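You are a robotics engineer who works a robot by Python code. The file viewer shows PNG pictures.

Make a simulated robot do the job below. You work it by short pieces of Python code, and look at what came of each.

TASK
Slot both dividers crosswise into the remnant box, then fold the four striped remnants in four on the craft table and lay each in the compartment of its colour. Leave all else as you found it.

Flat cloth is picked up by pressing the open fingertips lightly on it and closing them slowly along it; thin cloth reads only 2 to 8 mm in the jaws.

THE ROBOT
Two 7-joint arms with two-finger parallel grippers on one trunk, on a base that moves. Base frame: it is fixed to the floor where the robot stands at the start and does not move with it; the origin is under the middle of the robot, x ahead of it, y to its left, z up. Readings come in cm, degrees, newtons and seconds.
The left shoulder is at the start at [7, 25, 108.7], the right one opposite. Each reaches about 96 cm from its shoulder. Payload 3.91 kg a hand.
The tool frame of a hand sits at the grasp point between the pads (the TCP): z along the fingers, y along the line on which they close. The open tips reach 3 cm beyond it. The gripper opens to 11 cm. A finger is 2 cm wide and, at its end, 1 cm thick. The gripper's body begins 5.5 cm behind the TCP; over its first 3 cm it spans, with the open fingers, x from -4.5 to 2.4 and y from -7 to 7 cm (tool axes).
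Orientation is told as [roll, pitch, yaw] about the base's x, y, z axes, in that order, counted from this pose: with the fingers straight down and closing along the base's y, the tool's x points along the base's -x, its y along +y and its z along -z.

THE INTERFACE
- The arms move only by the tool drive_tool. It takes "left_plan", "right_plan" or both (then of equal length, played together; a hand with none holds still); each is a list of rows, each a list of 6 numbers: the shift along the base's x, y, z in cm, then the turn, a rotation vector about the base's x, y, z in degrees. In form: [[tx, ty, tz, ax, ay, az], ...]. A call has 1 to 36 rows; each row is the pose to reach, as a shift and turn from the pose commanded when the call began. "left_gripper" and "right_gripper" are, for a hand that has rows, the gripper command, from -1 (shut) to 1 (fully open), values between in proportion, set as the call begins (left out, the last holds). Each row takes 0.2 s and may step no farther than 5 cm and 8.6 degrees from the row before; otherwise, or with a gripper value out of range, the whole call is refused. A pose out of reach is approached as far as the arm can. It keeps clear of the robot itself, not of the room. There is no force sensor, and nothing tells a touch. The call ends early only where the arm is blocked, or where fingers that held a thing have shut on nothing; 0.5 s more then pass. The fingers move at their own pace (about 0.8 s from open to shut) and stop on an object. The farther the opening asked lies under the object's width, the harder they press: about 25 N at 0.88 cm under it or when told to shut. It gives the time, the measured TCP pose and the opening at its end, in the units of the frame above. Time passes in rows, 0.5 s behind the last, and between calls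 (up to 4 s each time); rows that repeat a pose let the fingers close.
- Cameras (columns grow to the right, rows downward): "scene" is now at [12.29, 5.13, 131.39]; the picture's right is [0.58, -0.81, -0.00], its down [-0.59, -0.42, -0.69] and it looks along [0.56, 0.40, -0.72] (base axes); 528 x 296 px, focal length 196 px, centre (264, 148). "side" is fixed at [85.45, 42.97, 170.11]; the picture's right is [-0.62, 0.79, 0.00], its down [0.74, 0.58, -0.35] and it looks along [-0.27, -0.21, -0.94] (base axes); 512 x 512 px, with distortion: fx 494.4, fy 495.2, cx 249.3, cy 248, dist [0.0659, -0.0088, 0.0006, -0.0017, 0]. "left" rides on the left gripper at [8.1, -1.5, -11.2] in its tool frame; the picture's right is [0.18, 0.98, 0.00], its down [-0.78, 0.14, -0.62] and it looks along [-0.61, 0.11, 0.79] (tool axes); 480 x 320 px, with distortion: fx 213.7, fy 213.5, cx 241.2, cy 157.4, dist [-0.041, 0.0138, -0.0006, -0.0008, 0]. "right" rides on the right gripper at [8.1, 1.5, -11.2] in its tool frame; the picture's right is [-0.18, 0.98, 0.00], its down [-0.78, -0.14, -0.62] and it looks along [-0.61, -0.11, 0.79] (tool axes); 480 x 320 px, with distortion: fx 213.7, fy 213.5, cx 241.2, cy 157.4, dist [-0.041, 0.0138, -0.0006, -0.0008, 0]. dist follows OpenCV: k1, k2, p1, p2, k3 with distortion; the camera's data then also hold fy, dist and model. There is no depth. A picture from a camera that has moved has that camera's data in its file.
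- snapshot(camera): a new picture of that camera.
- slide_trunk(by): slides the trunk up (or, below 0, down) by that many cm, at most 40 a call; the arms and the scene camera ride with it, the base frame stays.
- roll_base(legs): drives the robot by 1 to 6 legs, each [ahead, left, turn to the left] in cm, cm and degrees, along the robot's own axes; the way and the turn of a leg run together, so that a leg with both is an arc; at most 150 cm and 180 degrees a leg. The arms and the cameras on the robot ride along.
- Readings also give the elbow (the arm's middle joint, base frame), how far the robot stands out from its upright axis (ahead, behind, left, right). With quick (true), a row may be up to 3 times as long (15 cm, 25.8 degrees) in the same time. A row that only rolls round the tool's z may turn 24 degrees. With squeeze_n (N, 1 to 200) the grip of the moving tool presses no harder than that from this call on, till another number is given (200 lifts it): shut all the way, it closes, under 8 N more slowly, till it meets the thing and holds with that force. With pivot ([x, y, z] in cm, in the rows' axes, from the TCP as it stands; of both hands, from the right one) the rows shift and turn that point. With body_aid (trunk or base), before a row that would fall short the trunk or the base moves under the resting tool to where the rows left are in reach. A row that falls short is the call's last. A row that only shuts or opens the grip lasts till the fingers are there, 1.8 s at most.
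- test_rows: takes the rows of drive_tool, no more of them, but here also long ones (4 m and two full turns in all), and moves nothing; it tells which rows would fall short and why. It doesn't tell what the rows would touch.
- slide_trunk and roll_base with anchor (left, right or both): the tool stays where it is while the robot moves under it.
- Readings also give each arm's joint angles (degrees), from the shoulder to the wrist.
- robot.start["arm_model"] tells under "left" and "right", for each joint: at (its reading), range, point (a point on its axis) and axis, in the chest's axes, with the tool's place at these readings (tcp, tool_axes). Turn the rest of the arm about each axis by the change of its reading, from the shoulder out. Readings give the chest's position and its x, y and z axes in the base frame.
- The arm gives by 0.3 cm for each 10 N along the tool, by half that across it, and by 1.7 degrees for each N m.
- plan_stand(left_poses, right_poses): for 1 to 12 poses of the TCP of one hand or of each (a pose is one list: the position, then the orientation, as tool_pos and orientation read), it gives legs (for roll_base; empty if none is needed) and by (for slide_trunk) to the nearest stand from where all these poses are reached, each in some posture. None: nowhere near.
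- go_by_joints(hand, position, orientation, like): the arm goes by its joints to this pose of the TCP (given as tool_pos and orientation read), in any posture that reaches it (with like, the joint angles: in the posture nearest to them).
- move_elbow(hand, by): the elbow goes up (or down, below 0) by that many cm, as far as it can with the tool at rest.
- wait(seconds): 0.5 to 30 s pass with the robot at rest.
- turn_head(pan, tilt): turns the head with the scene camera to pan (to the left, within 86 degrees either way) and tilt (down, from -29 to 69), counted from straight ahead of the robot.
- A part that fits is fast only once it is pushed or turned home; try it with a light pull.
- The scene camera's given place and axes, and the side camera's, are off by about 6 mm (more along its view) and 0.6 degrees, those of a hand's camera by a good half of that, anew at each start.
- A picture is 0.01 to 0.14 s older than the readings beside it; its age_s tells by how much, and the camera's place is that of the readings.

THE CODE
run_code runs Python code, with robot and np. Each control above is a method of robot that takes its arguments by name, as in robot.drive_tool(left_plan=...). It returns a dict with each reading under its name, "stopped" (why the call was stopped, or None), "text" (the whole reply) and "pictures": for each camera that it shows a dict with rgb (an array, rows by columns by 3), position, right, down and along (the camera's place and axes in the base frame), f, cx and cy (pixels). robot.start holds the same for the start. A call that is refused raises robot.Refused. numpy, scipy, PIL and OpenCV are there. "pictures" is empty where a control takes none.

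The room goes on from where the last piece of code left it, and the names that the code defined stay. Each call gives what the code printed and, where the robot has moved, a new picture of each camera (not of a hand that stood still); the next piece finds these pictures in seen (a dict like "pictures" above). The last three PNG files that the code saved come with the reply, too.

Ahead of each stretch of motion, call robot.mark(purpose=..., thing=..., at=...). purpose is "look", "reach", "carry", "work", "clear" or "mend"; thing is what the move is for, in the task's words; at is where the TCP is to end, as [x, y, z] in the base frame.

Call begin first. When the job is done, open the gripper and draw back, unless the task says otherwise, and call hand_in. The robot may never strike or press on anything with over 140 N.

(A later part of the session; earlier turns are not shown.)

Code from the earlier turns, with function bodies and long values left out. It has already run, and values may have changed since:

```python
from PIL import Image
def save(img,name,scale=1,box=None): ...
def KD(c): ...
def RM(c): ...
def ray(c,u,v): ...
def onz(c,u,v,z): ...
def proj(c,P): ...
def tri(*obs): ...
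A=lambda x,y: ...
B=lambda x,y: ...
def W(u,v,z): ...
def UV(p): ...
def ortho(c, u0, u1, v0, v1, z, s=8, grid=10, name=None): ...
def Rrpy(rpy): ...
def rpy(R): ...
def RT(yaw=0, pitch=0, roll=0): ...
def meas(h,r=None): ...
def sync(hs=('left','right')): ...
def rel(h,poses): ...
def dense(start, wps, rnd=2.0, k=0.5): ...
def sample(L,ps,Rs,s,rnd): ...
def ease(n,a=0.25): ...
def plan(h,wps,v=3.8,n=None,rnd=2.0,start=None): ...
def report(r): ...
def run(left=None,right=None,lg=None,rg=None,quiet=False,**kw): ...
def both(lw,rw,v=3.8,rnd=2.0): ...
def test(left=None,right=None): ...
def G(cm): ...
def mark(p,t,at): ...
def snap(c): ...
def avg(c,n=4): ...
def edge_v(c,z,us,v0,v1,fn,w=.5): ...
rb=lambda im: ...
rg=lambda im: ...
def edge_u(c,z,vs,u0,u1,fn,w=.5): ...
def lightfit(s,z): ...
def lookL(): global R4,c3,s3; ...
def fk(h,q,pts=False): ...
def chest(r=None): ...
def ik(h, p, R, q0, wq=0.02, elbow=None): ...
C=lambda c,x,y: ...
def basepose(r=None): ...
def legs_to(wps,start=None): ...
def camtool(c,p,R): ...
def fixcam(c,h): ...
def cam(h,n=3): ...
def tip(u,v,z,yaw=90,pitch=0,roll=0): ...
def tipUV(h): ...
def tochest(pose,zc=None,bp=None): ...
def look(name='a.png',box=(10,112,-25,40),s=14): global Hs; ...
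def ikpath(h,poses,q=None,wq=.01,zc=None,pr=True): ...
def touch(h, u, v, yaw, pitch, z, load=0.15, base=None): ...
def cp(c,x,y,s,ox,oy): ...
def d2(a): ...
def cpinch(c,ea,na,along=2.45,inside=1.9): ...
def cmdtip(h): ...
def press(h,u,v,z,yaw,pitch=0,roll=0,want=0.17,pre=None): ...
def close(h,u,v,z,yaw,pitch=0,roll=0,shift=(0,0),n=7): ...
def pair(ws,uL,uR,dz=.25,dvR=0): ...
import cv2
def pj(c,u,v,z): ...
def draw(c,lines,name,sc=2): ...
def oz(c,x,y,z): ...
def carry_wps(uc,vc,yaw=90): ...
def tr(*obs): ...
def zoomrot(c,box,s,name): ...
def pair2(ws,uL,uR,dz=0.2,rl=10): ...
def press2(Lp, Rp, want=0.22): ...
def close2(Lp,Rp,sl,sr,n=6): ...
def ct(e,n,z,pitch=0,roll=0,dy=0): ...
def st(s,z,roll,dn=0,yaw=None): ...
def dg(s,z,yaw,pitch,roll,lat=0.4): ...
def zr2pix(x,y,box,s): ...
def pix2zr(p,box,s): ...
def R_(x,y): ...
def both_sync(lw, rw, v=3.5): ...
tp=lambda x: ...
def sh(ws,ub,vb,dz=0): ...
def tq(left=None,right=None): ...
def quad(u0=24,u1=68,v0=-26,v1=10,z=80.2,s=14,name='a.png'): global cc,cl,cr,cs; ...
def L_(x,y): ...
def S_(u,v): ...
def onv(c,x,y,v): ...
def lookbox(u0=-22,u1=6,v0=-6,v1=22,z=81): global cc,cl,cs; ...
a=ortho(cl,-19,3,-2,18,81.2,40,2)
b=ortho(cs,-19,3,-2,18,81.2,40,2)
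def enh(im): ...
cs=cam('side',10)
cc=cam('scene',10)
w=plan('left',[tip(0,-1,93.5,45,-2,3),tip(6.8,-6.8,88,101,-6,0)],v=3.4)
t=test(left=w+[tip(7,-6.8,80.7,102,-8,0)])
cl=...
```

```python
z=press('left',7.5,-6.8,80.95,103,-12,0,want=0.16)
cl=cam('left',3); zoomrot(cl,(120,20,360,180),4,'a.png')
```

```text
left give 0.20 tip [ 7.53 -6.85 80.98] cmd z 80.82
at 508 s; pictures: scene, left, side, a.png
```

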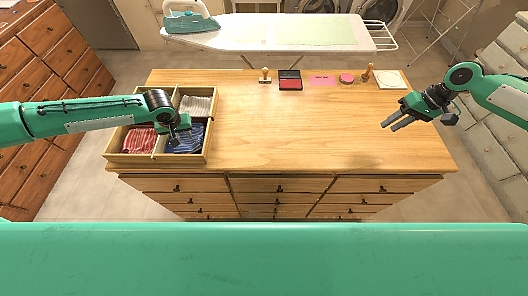

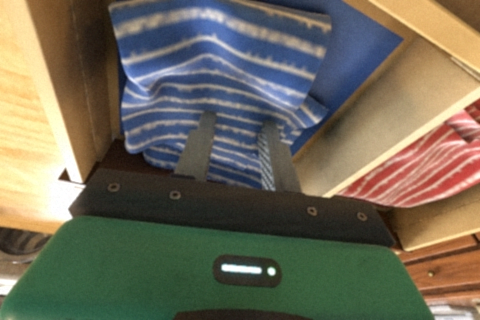

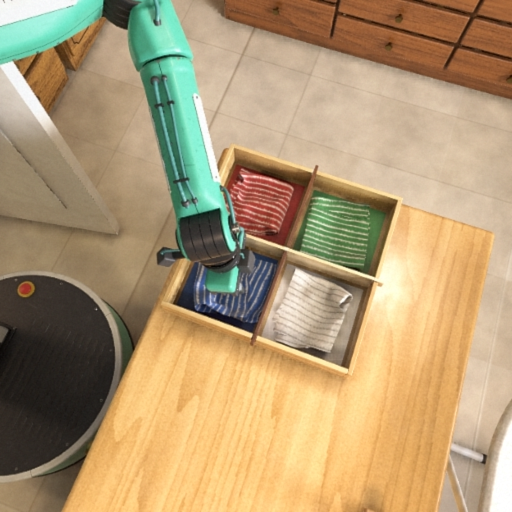

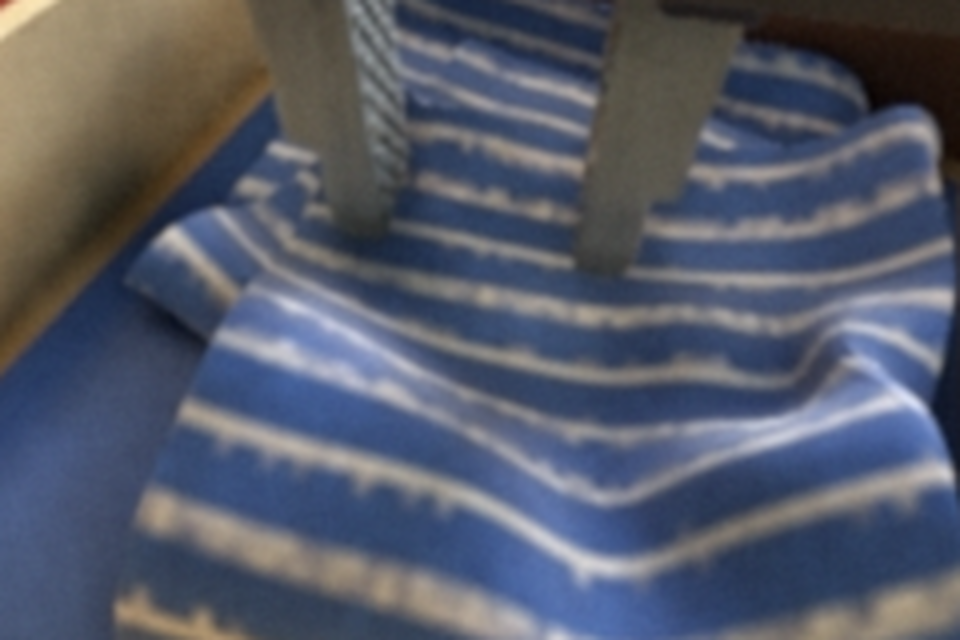

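```python
r=close('left',7.5,-6.8,80.82,103,-12,0,shift=(0.6,0.14),n=6)
cl=cam('left',3); zoomrot(cl,(120,20,360,180),4,'a.png')
if r['left_opening']>0.1:
    w=plan('left',[tip(8.3,-7.3,84,102,-12,0),tip(9.2,-8.5,89.5,100,-12,0)],v=2.0)
    r=run(left=w)
    cl=cam('left',3); cc=cam('scene',3); zoomrot(cl,(80,0,400,200),3.5,'b.png'); save(cc['rgb'],'c.png',9,(140,85,230,170))
```

```text
left opening 0.18 0.15
left UV [ 9.35 -9.15 92.44] rpy [  0.1 -12.  118. ] open 0.15 err [ 0.05 -0.02  0.01] J [85.0, 57.9, -101.4, 115.8, 68.7, -73.2, 72.4]
right UV [ 80.2  -10.04  94.31] rpy [ 24.    0.  107.8] open 3.76 err [-0.01 -0.04  0.07] J [64.9, 74.8, -75.0, 99.2, 104.8, -72.8, 19.3]
stopped: None t 513.8 base [112.85, -19.57, 108.3] chest [112.38, -19.03, 122.1]
at 514 s; pictures: scene, left, side, a.png, b.png, c.png
```

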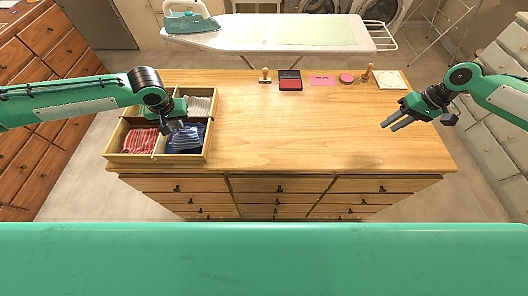

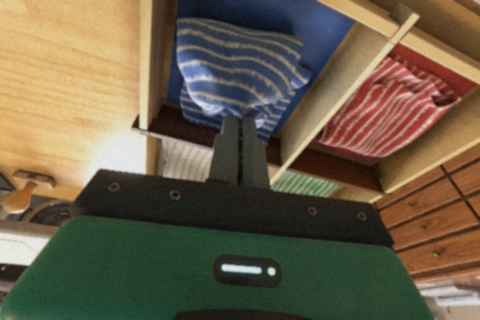

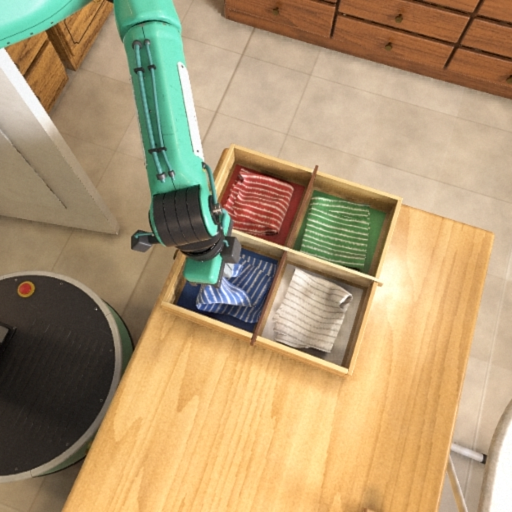

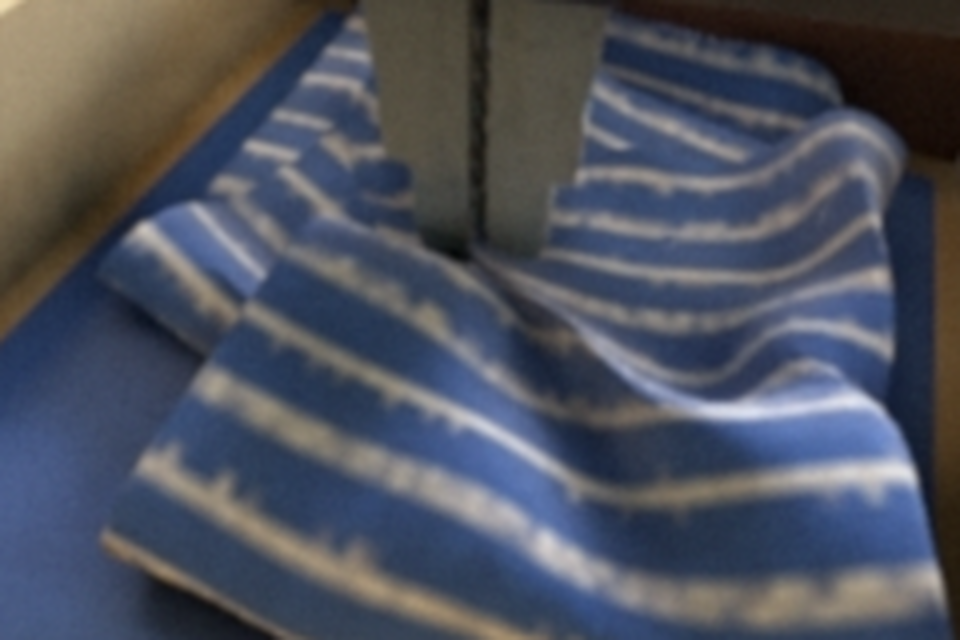

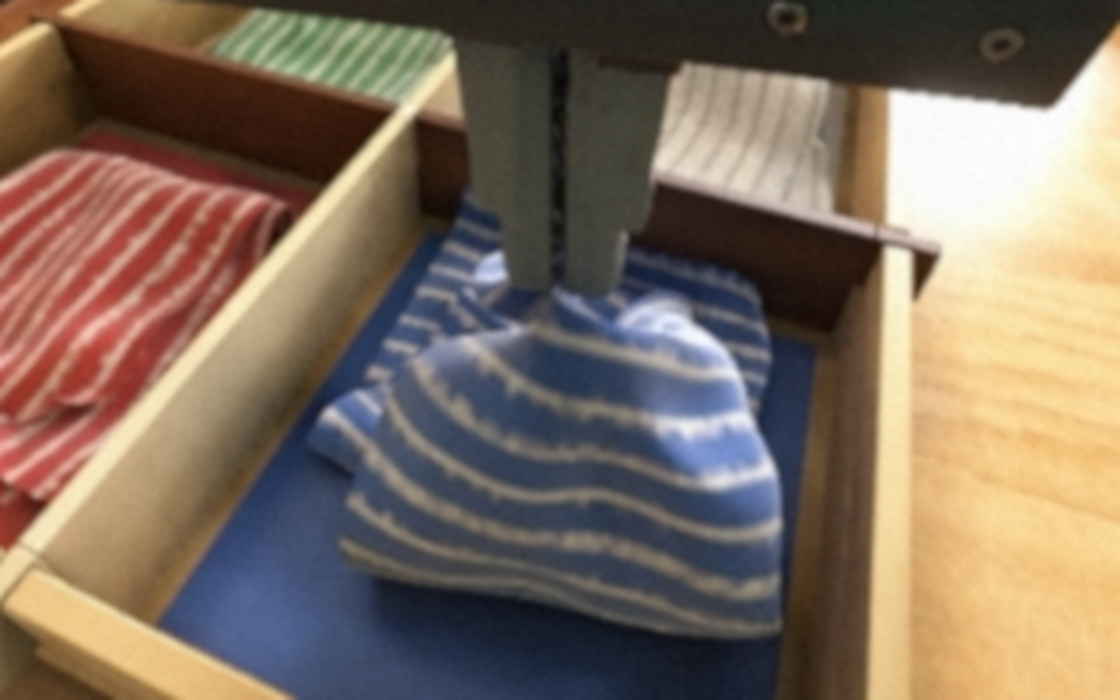

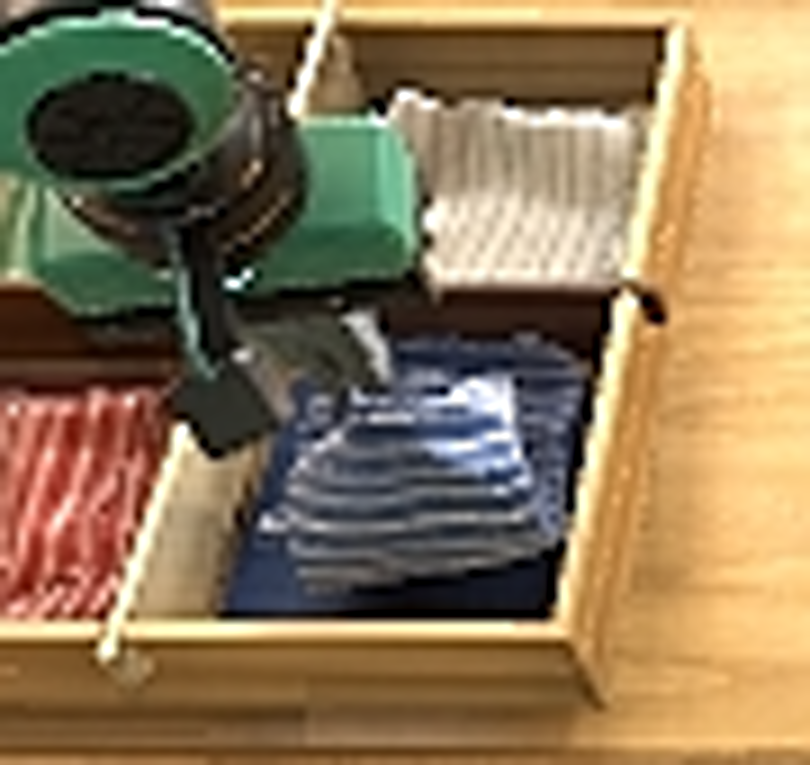

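```python
w=plan('left',[tip(9.8,-9,103,98,-12,0),tip(13,-9,114,96,-14,0),tip(28,-8.5,116,92,-14,0),tip(46,-8,112.5,90,-14,-4)],v=3.6)
t=test(left=w)
if 'every row' in t['text']:
    mark('mend','blue remnant',w[-1][0])
    r=run(left=w)
```

```text
every row is in reach
left UV [ 45.74  -8.74 115.55] rpy [ -4.  -14.  107.8] open 0.15 err [-0.05 -0.03  0.15] J [104.7, 10.8, -88.6, 97.1, 91.0, -87.3, 86.1]
right UV [ 80.25 -10.03  94.29] rpy [ 24.    0.  107.8] open 3.76 err [ 0.03 -0.02  0.05] J [65.4, 74.9, -75.3, 99.5, 104.9, -72.8, 19.5]
stopped: None t 518.9 base [112.85, -19.57, 108.3] chest [112.51, -18.92, 121.99]
at 519 s; pictures: scene, left, side
```

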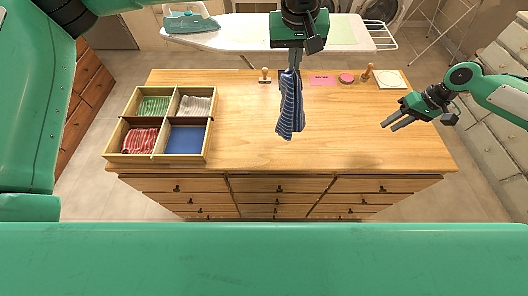

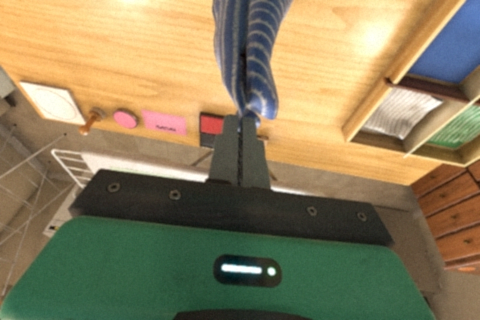

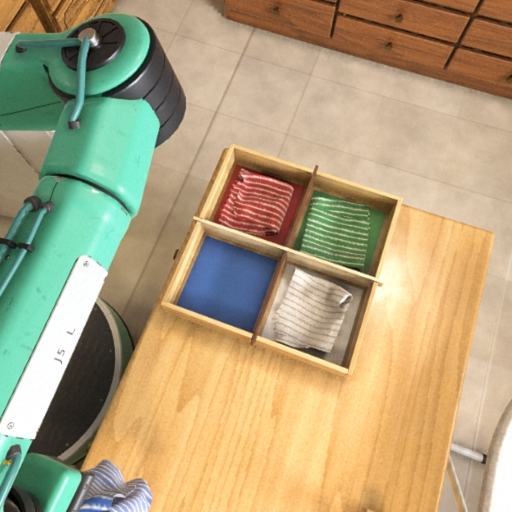

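```python
cc=cam('scene',4); cr=cam('right',3); cl=cam('left',2)
p=pj(cc,46,-8,100).astype(int); save(cc['rgb'],'a.png',8,(p[0]-55,max(0,p[1]-65),p[0]+55,p[1]+50))
zoomrot(cr,(240,0,480,240),4,'b.png')
```

```text
at 521 s; pictures: a.png, b.png
```

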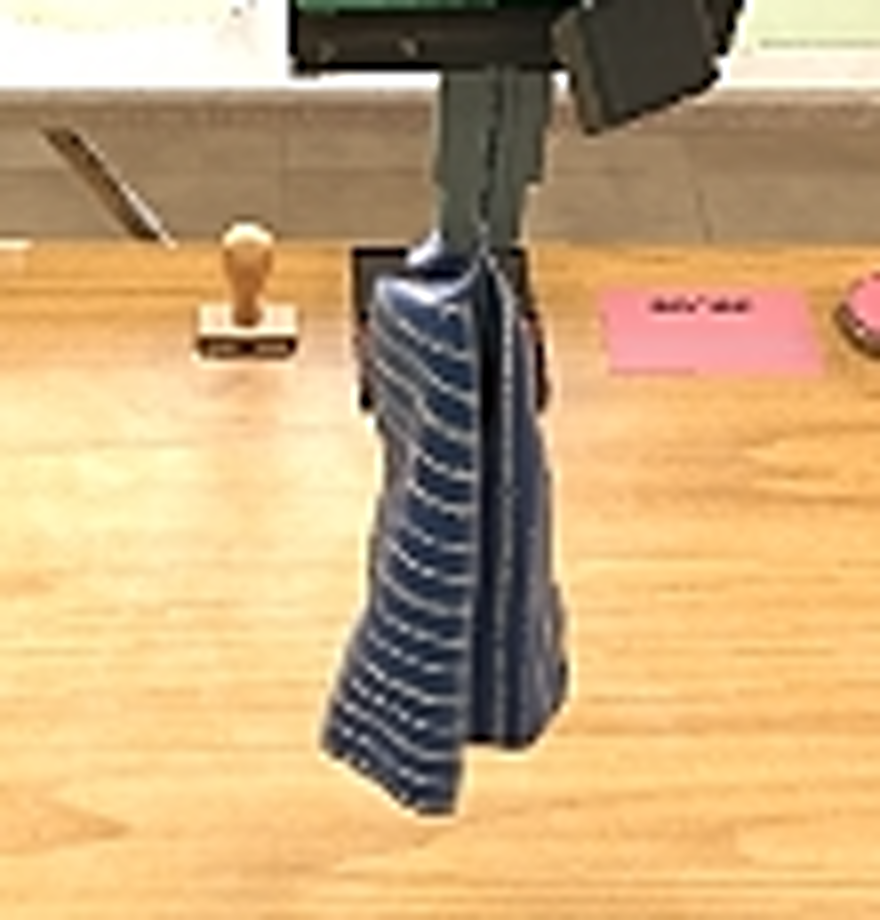

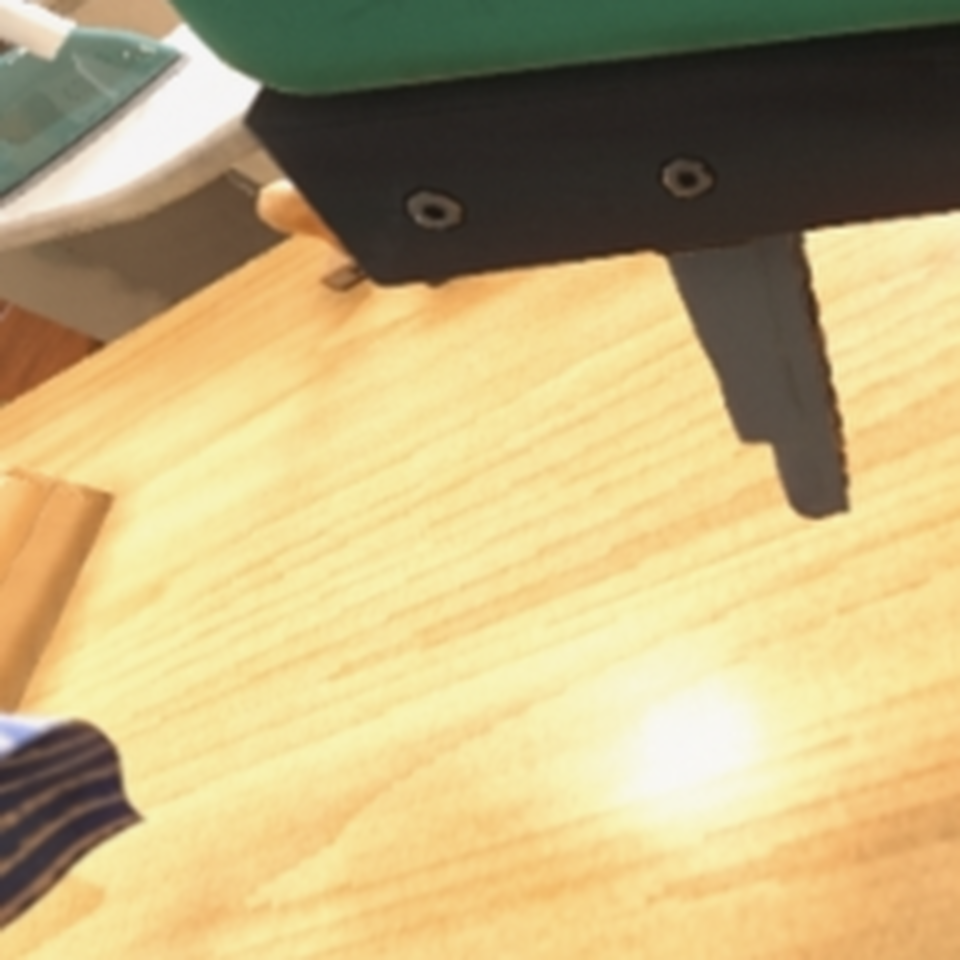

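```python
cs=cam('side',8)
save(cs['rgb'],'a.png',12,(70,450,165,512))
for z in (112,100,92,82): print(z,pj(cs,46,-8,z).round(0),pj(cs,46,-4,z).round(0),pj(cs,42,-8,z).round(0))
cl=cam('left',6); zoomrot(cl,(190,0,310,130),7,'b.png')
cr=cam('right',6); zoomrot(cr,(420,0,480,80),10,'c.png')
```

```text
112 [ 83. 535.] [119. 551.] [102. 492.]
100 [114. 516.] [143. 529.] [128. 482.]
92 [129. 507.] [155. 518.] [141. 476.]
82 [143. 498.] [166. 508.] [154. 471.]
at 521 s; pictures: a.png, b.png, c.png
```

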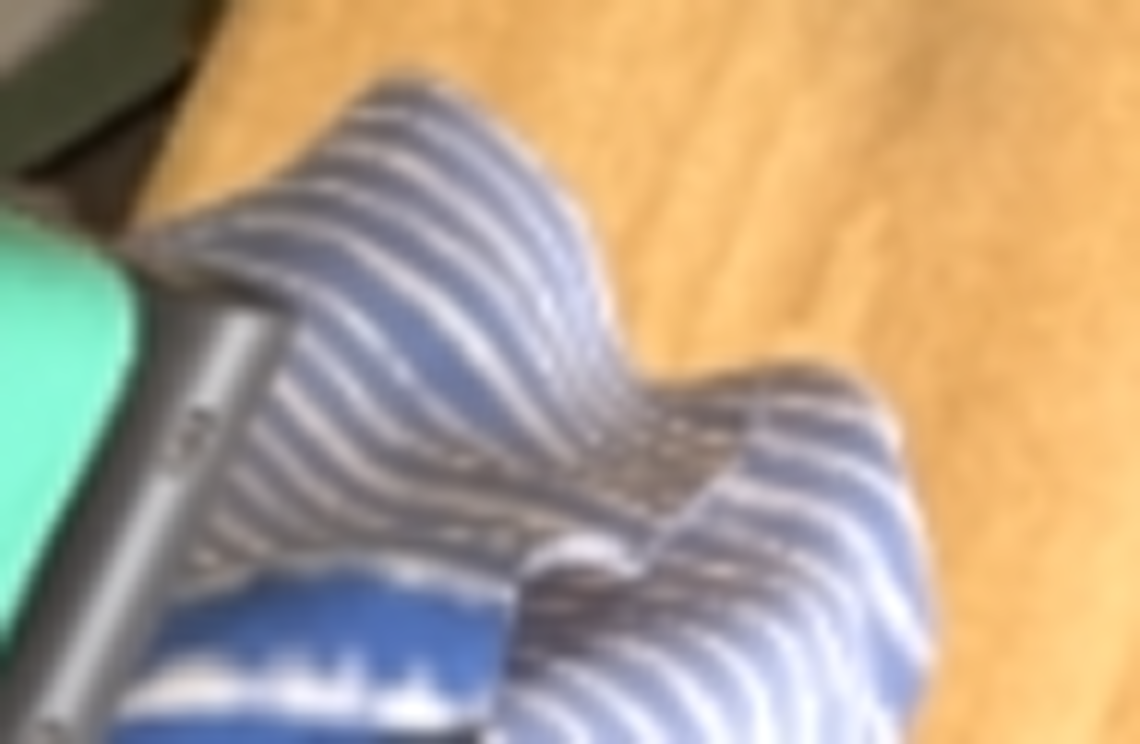

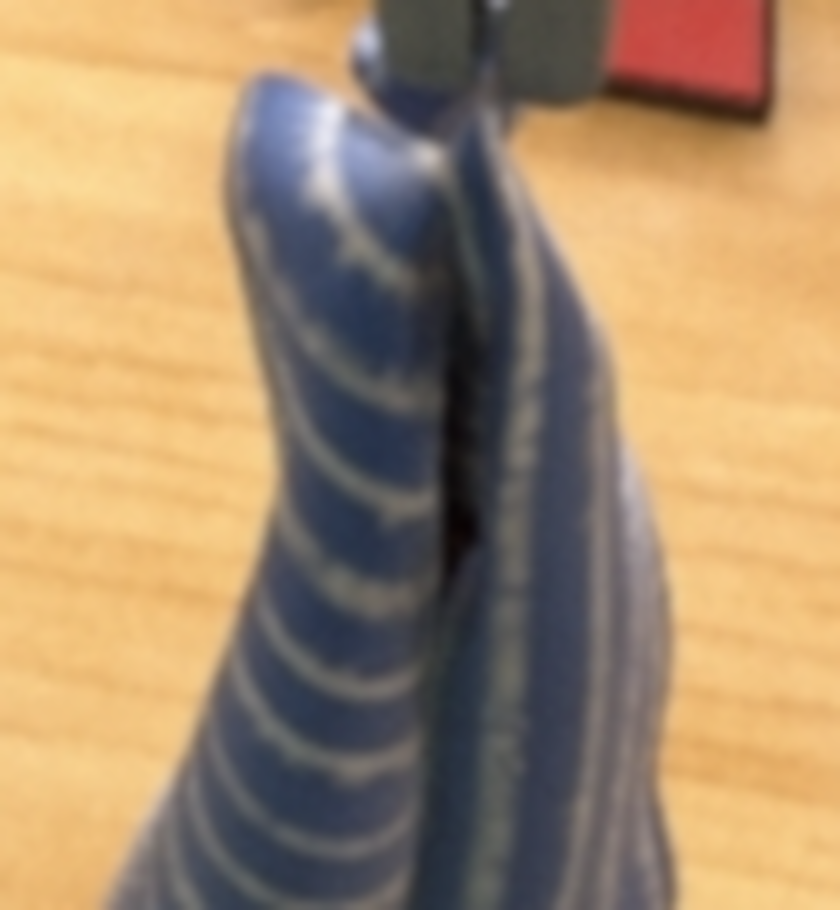

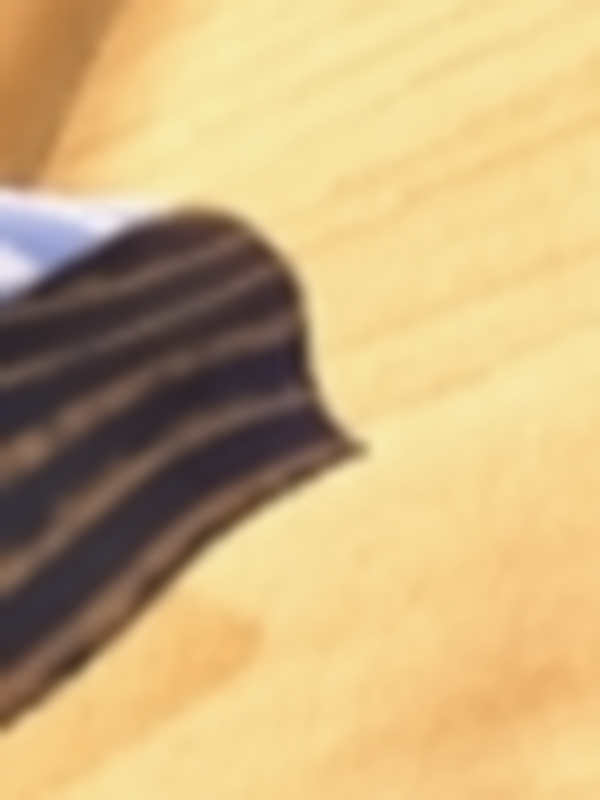

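```python
w=plan('left',[tip(42,-6,108.8,90,-14,-6),tip(35.5,-2,100.8,90,-13,-9),tip(29.5,2,92.2,90,-12,-11),tip(25,4.8,85.8,90,-10,-12)],v=2.8)
t=test(left=w)
if 'every row' in t['text']:
    mark('mend','blue remnant',w[-1][0])
    r=run(left=w)
    quad(18,62,-20,14,80.6,14)
```

```text
every row is in reach
left UV [24.31  4.18 88.76] rpy [-12.1 -10.2 108. ] open 0.15 err [-0.03 -0.13  0.07] J [80.4, 33.5, -97.6, 86.0, 81.5, -60.8, 53.1]
right UV [ 80.25 -10.02  94.27] rpy [ 24.    0.1 107.8] open 3.76 err [ 0.03 -0.01  0.03] J [65.3, 75.0, -75.4, 99.4, 105.0, -72.7, 19.3]
stopped: None t 524.9 base [112.84, -19.57, 108.3] chest [112.4, -18.94, 122.0]
at 525 s; pictures: scene, left, side, a.png
```

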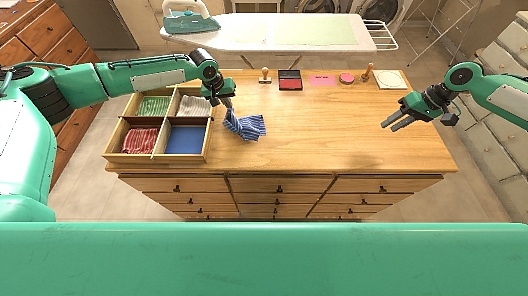

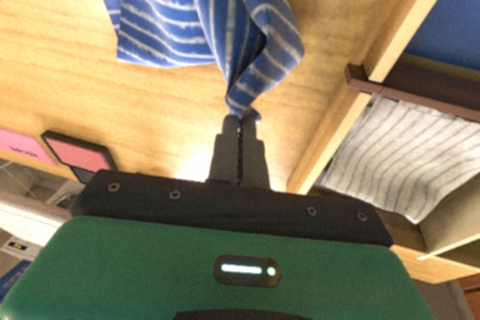

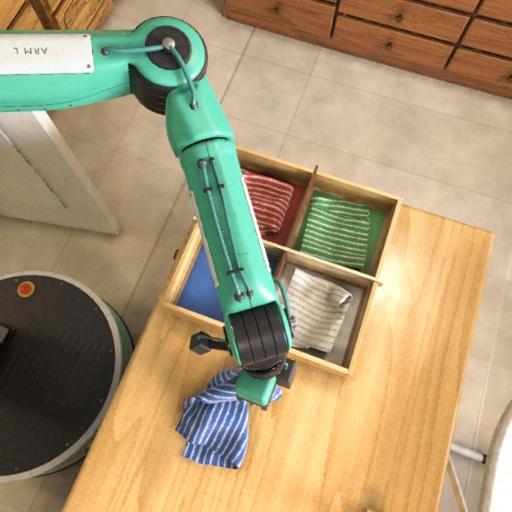

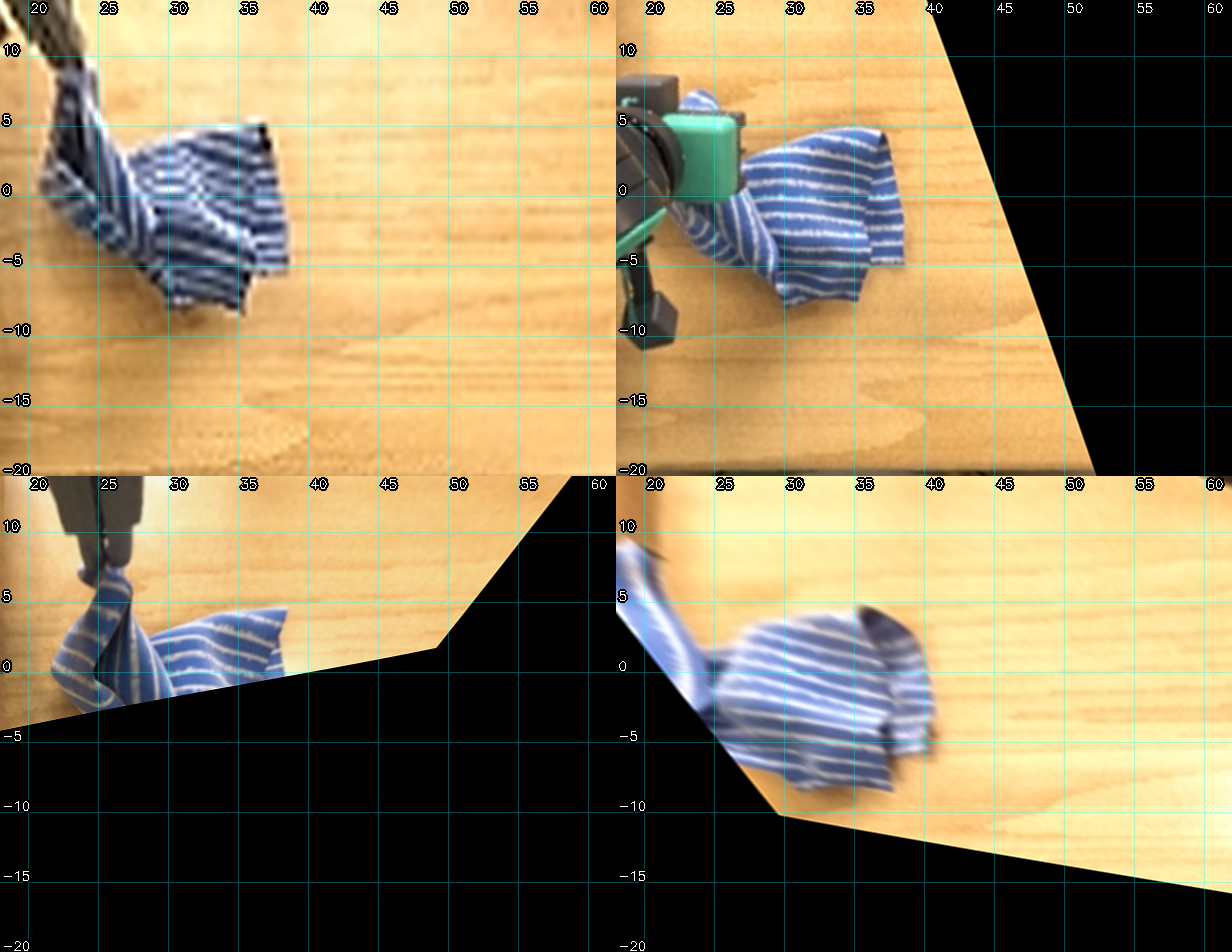

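```python
w=plan('right',[tip(58,-9,91,130,-6,10),tip(36.5,-7.2,86,176,-10,0)],v=3.8)
t=test(right=w+[tip(34,-7,80.2,178,-8,1.2),tip(34,-5.5,80.2,178,-8,1.2)])
if 'every row' in t['text']:
    mark('mend','blue remnant',W(34,-7,83))
    r=run(right=w,rg=G(3.2))
    cr=cam('right',5); cs=cam('side',3)
    zoomrot(cr,(120,0,380,180),4.5,'a.png')
    Image.fromarray(enh(ortho(cr,22,44,-14,8,80.3,40,2))).save('b.png')
```

```text
every row is in reach
left UV [24.18  4.22 88.75] rpy [-12.1 -10.2 108. ] open 0.15 err [-0.17 -0.13  0.06] J [80.4, 33.6, -97.6, 86.1, 81.4, -60.7, 53.2]
right UV [36.89 -7.34 88.98] rpy [  -0.2  -10.  -166.3] open 3.17 err [-0.09 -0.14  0.03] J [71.5, 20.9, -87.4, 95.0, 74.1, -77.5, -11.8]
stopped: None t 528.4 base [112.85, -19.57, 108.3] chest [112.19, -18.92, 122.15]
at 528 s; pictures: scene, right, side, a.png, b.png
```

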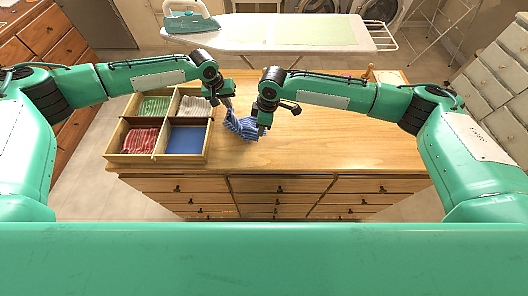

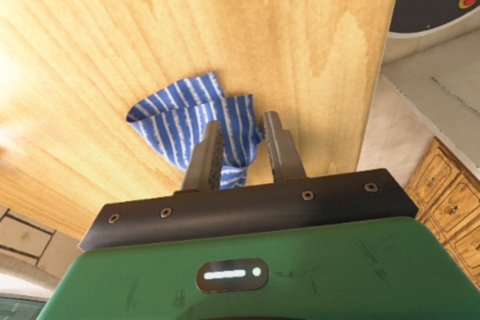

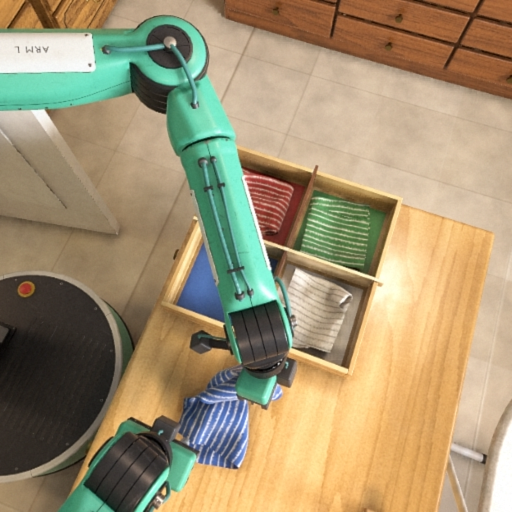

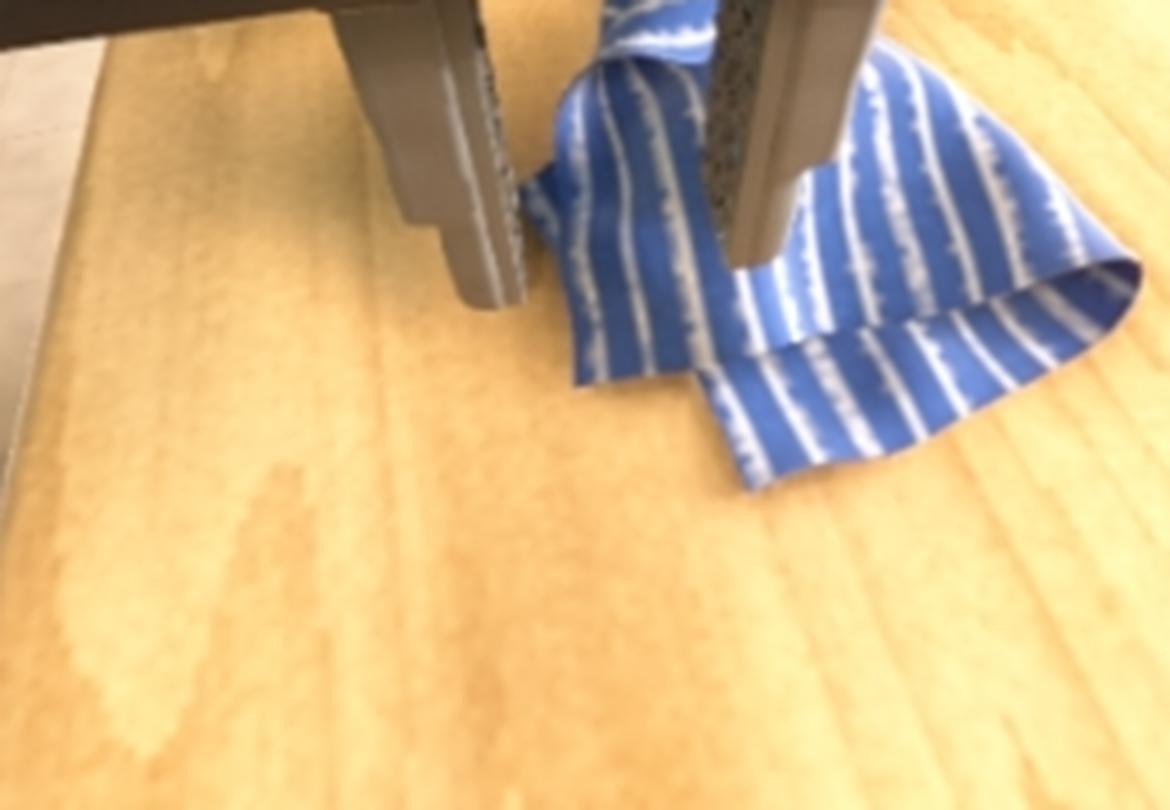

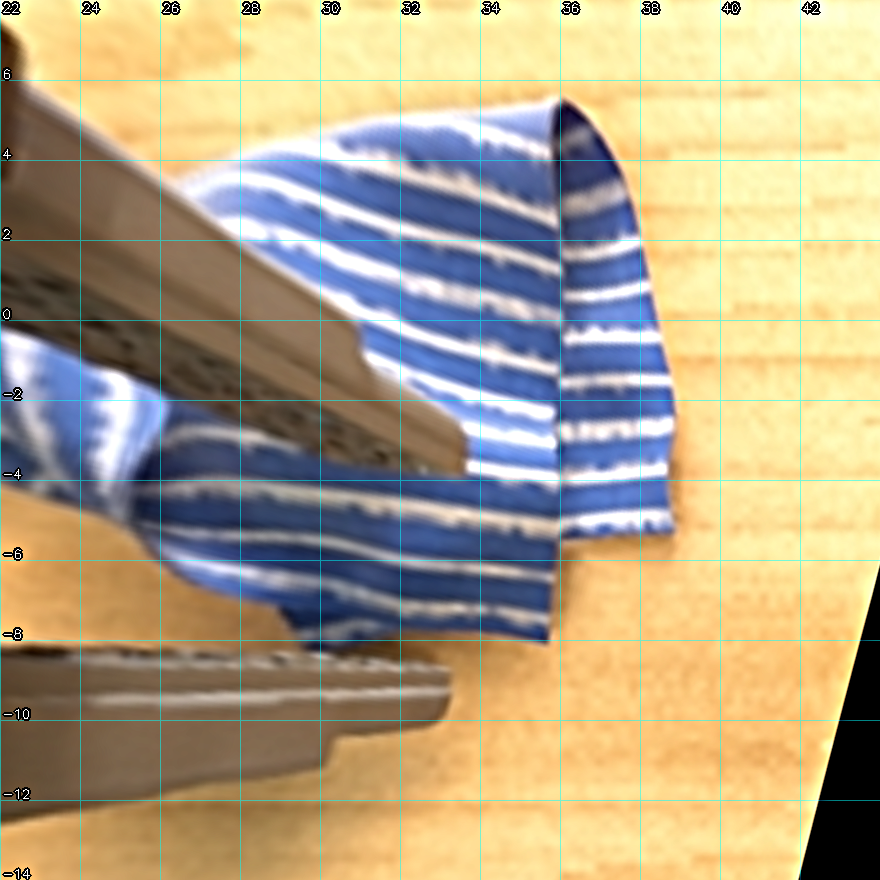

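```python
P=(34.5,-6.95,80.15,178,-4,-1.5)
w=plan('right',[tip(34.6,-6.95,82.5,178,-5,-1.5),tip(34.5,-6.95,80.8,178,-4,-1.5)],v=1.9)+[tip(34.5,-6.95,80.4,178,-4,-1.5),tip(*P)]
t=test(right=w+[tip(34.5,-5.6,80.15,178,-4,-1.5)])
if 'every row' in t['text']:
    r=run(right=w,rg=G(2.85)); print(tipUV('right'))
    cr=cam('right',3); zoomrot(cr,(150,40,330,170),6,'a.png')
```

```text
every row is in reach
left UV [24.16  4.2  88.79] rpy [-12.1 -10.3 108. ] open 0.15 err [-0.18 -0.16  0.1 ] J [80.4, 33.6, -97.6, 86.1, 81.4, -60.7, 53.2]
right UV [34.59 -7.15 83.38] rpy [  -1.7   -4.1 -164.3] open 2.86 err [-0.08 -0.14  0.24] J [69.1, 14.3, -91.8, 87.5, 69.0, -77.9, -12.6]
stopped: None t 529.9 base [112.85, -19.57, 108.3] chest [112.19, -18.96, 122.16]
[34.38 -7.05 80.39]
at 530 s; pictures: scene, right, side, a.png
```

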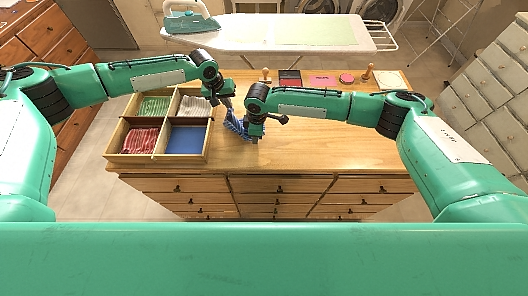

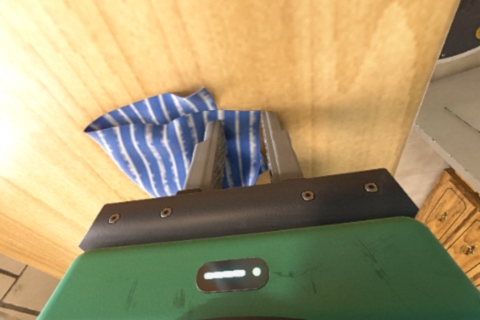

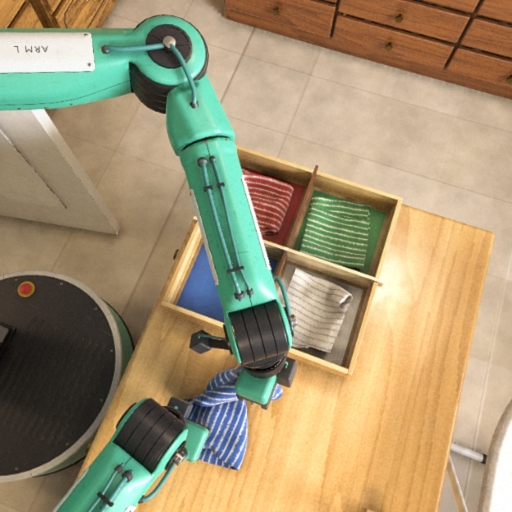

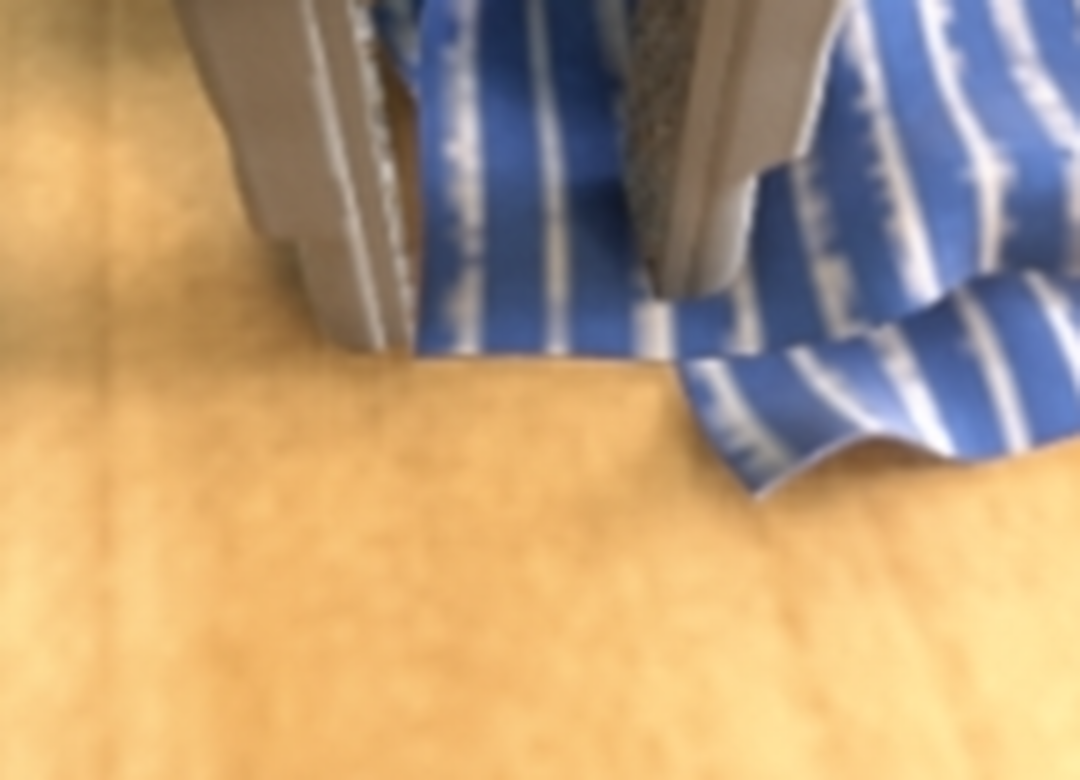

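```python
r=close('right',34.5,-6.95,80.15,178,-4,-2.2,shift=(0.04,1.25),n=6); print(tipUV('right'))
cr=cam('right',3); zoomrot(cr,(150,40,330,170),6,'a.png')
cl=cam('left',3); zoomrot(cl,(60,0,300,160),4,'b.png')
```

```text
right opening 0.0 0.0
[34.4  -5.82 80.41]
at 532 s; pictures: scene, right, side, a.png, b.png
```

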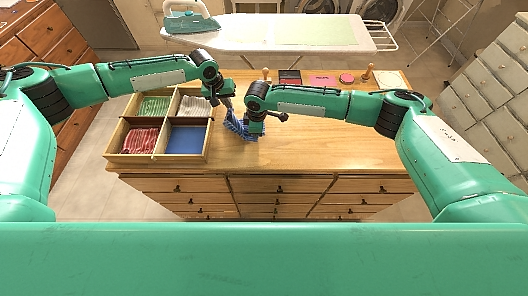

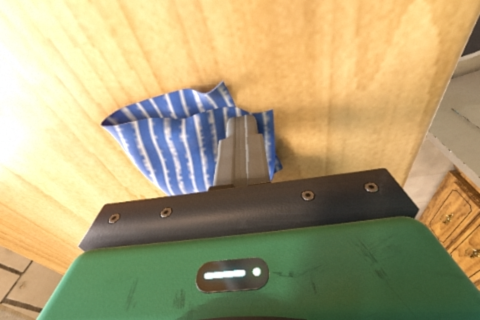

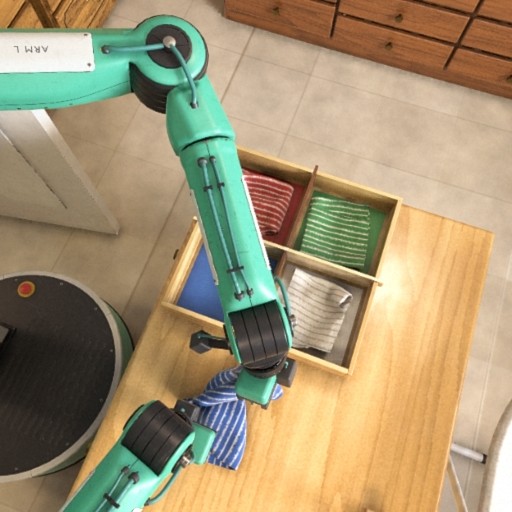

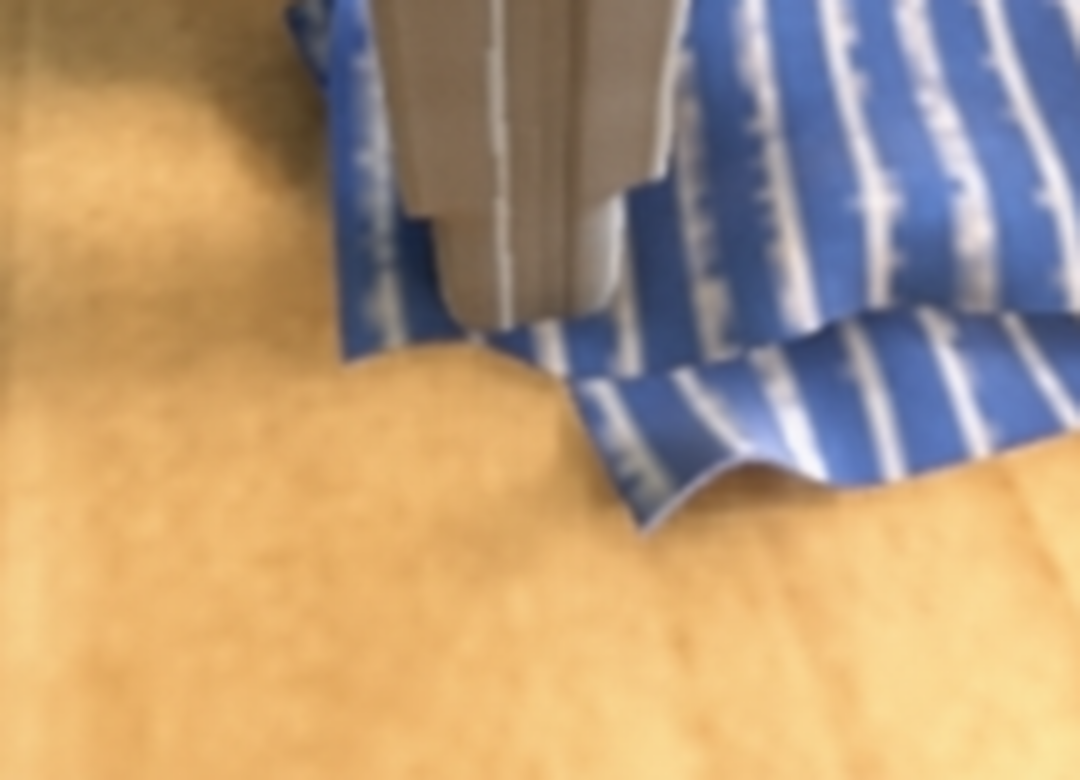

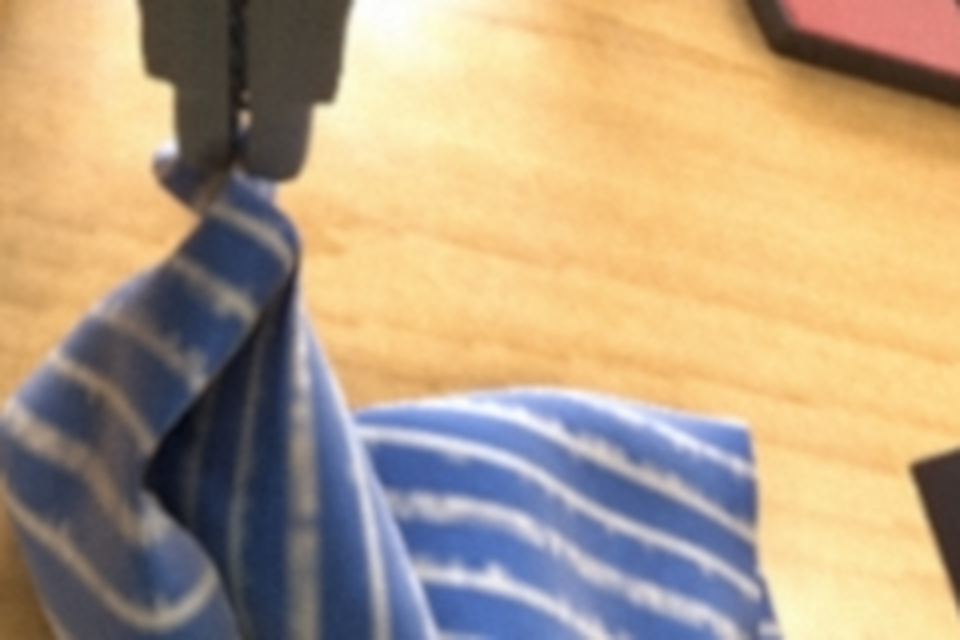

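```python
r=run(right=[tip(34.5,-5.7,80.9,178,-3,-2.2),tip(34.4,-5.9,81.9,178,-2,-2.5)],quiet=True)
P=(34.0,-7.15,80.05,178,2.5,-2.8)
w=[tip(34.2,-6.6,82.2,178,0,-2.8),tip(34.0,-7.15,81.9,178,2,-2.8),tip(34.0,-7.15,81.1,178,2.5,-2.8),tip(34.0,-7.15,80.45,178,2.5,-2.8),tip(*P)]
t=test(right=w+[tip(34.0,-5.8,80.05,178,2.5,-2.8)])
if 'every row' in t['text']:
    r=run(right=w,rg=G(3.1)); print(tipUV('right'))
    cr=cam('right',3); zoomrot(cr,(150,40,330,190),6,'a.png')
```

```text
every row is in reach
left UV [24.17  4.17 88.81] rpy [-12.1 -10.3 108. ] open 0.15 err [-0.16 -0.18  0.12] J [80.4, 33.6, -97.6, 86.1, 81.4, -60.7, 53.2]
right UV [33.83 -7.34 83.36] rpy [  -3.     2.4 -164.2] open 3.1 err [-0.01 -0.06  0.32] J [71.0, 10.4, -94.5, 85.3, 68.2, -82.6, -10.2]
stopped: None t 535.1 base [112.85, -19.57, 108.3] chest [112.22, -18.97, 122.11]
[33.97 -7.19 80.37]
at 535 s; pictures: scene, right, side, a.png
```

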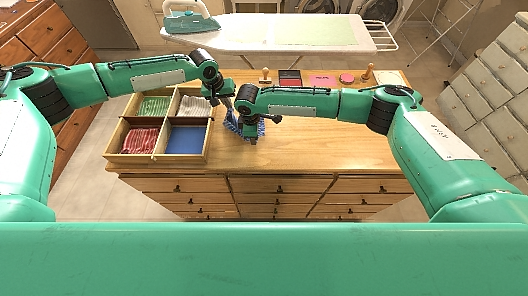

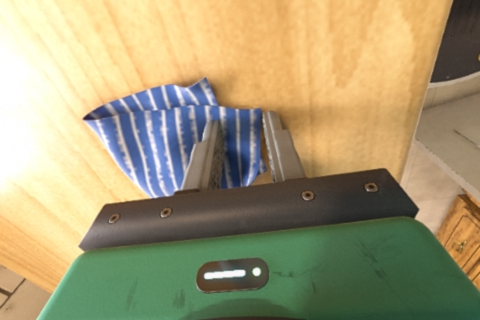

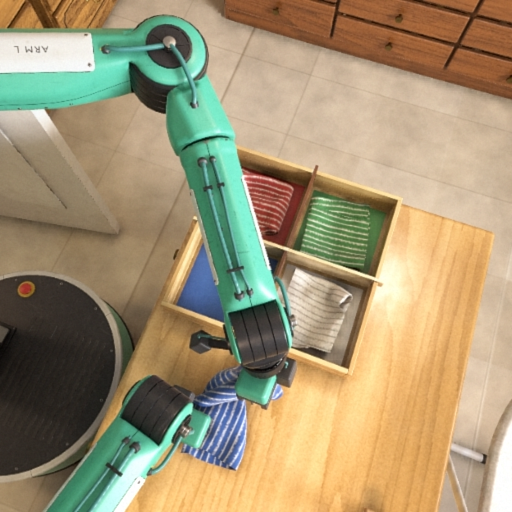

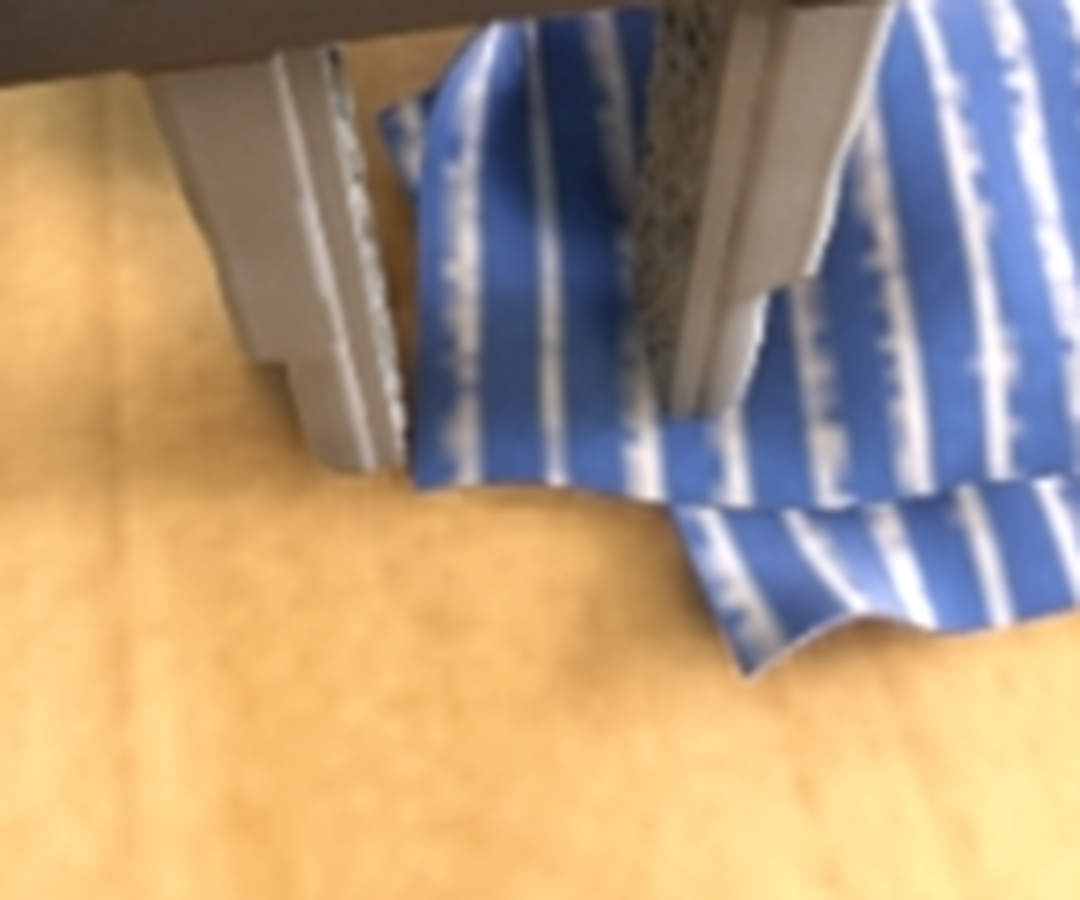

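```python
r=close('right',34.0,-7.15,80.05,178,2.5,-2.8,shift=(0.04,1.35),n=6); print(tipUV('right'))
cr=cam('right',3); zoomrot(cr,(150,40,330,190),6,'a.png')
```

```text
right opening 1.47 0.22
[33.91 -5.89 80.42]
at 537 s; pictures: scene, right, side, a.png
```

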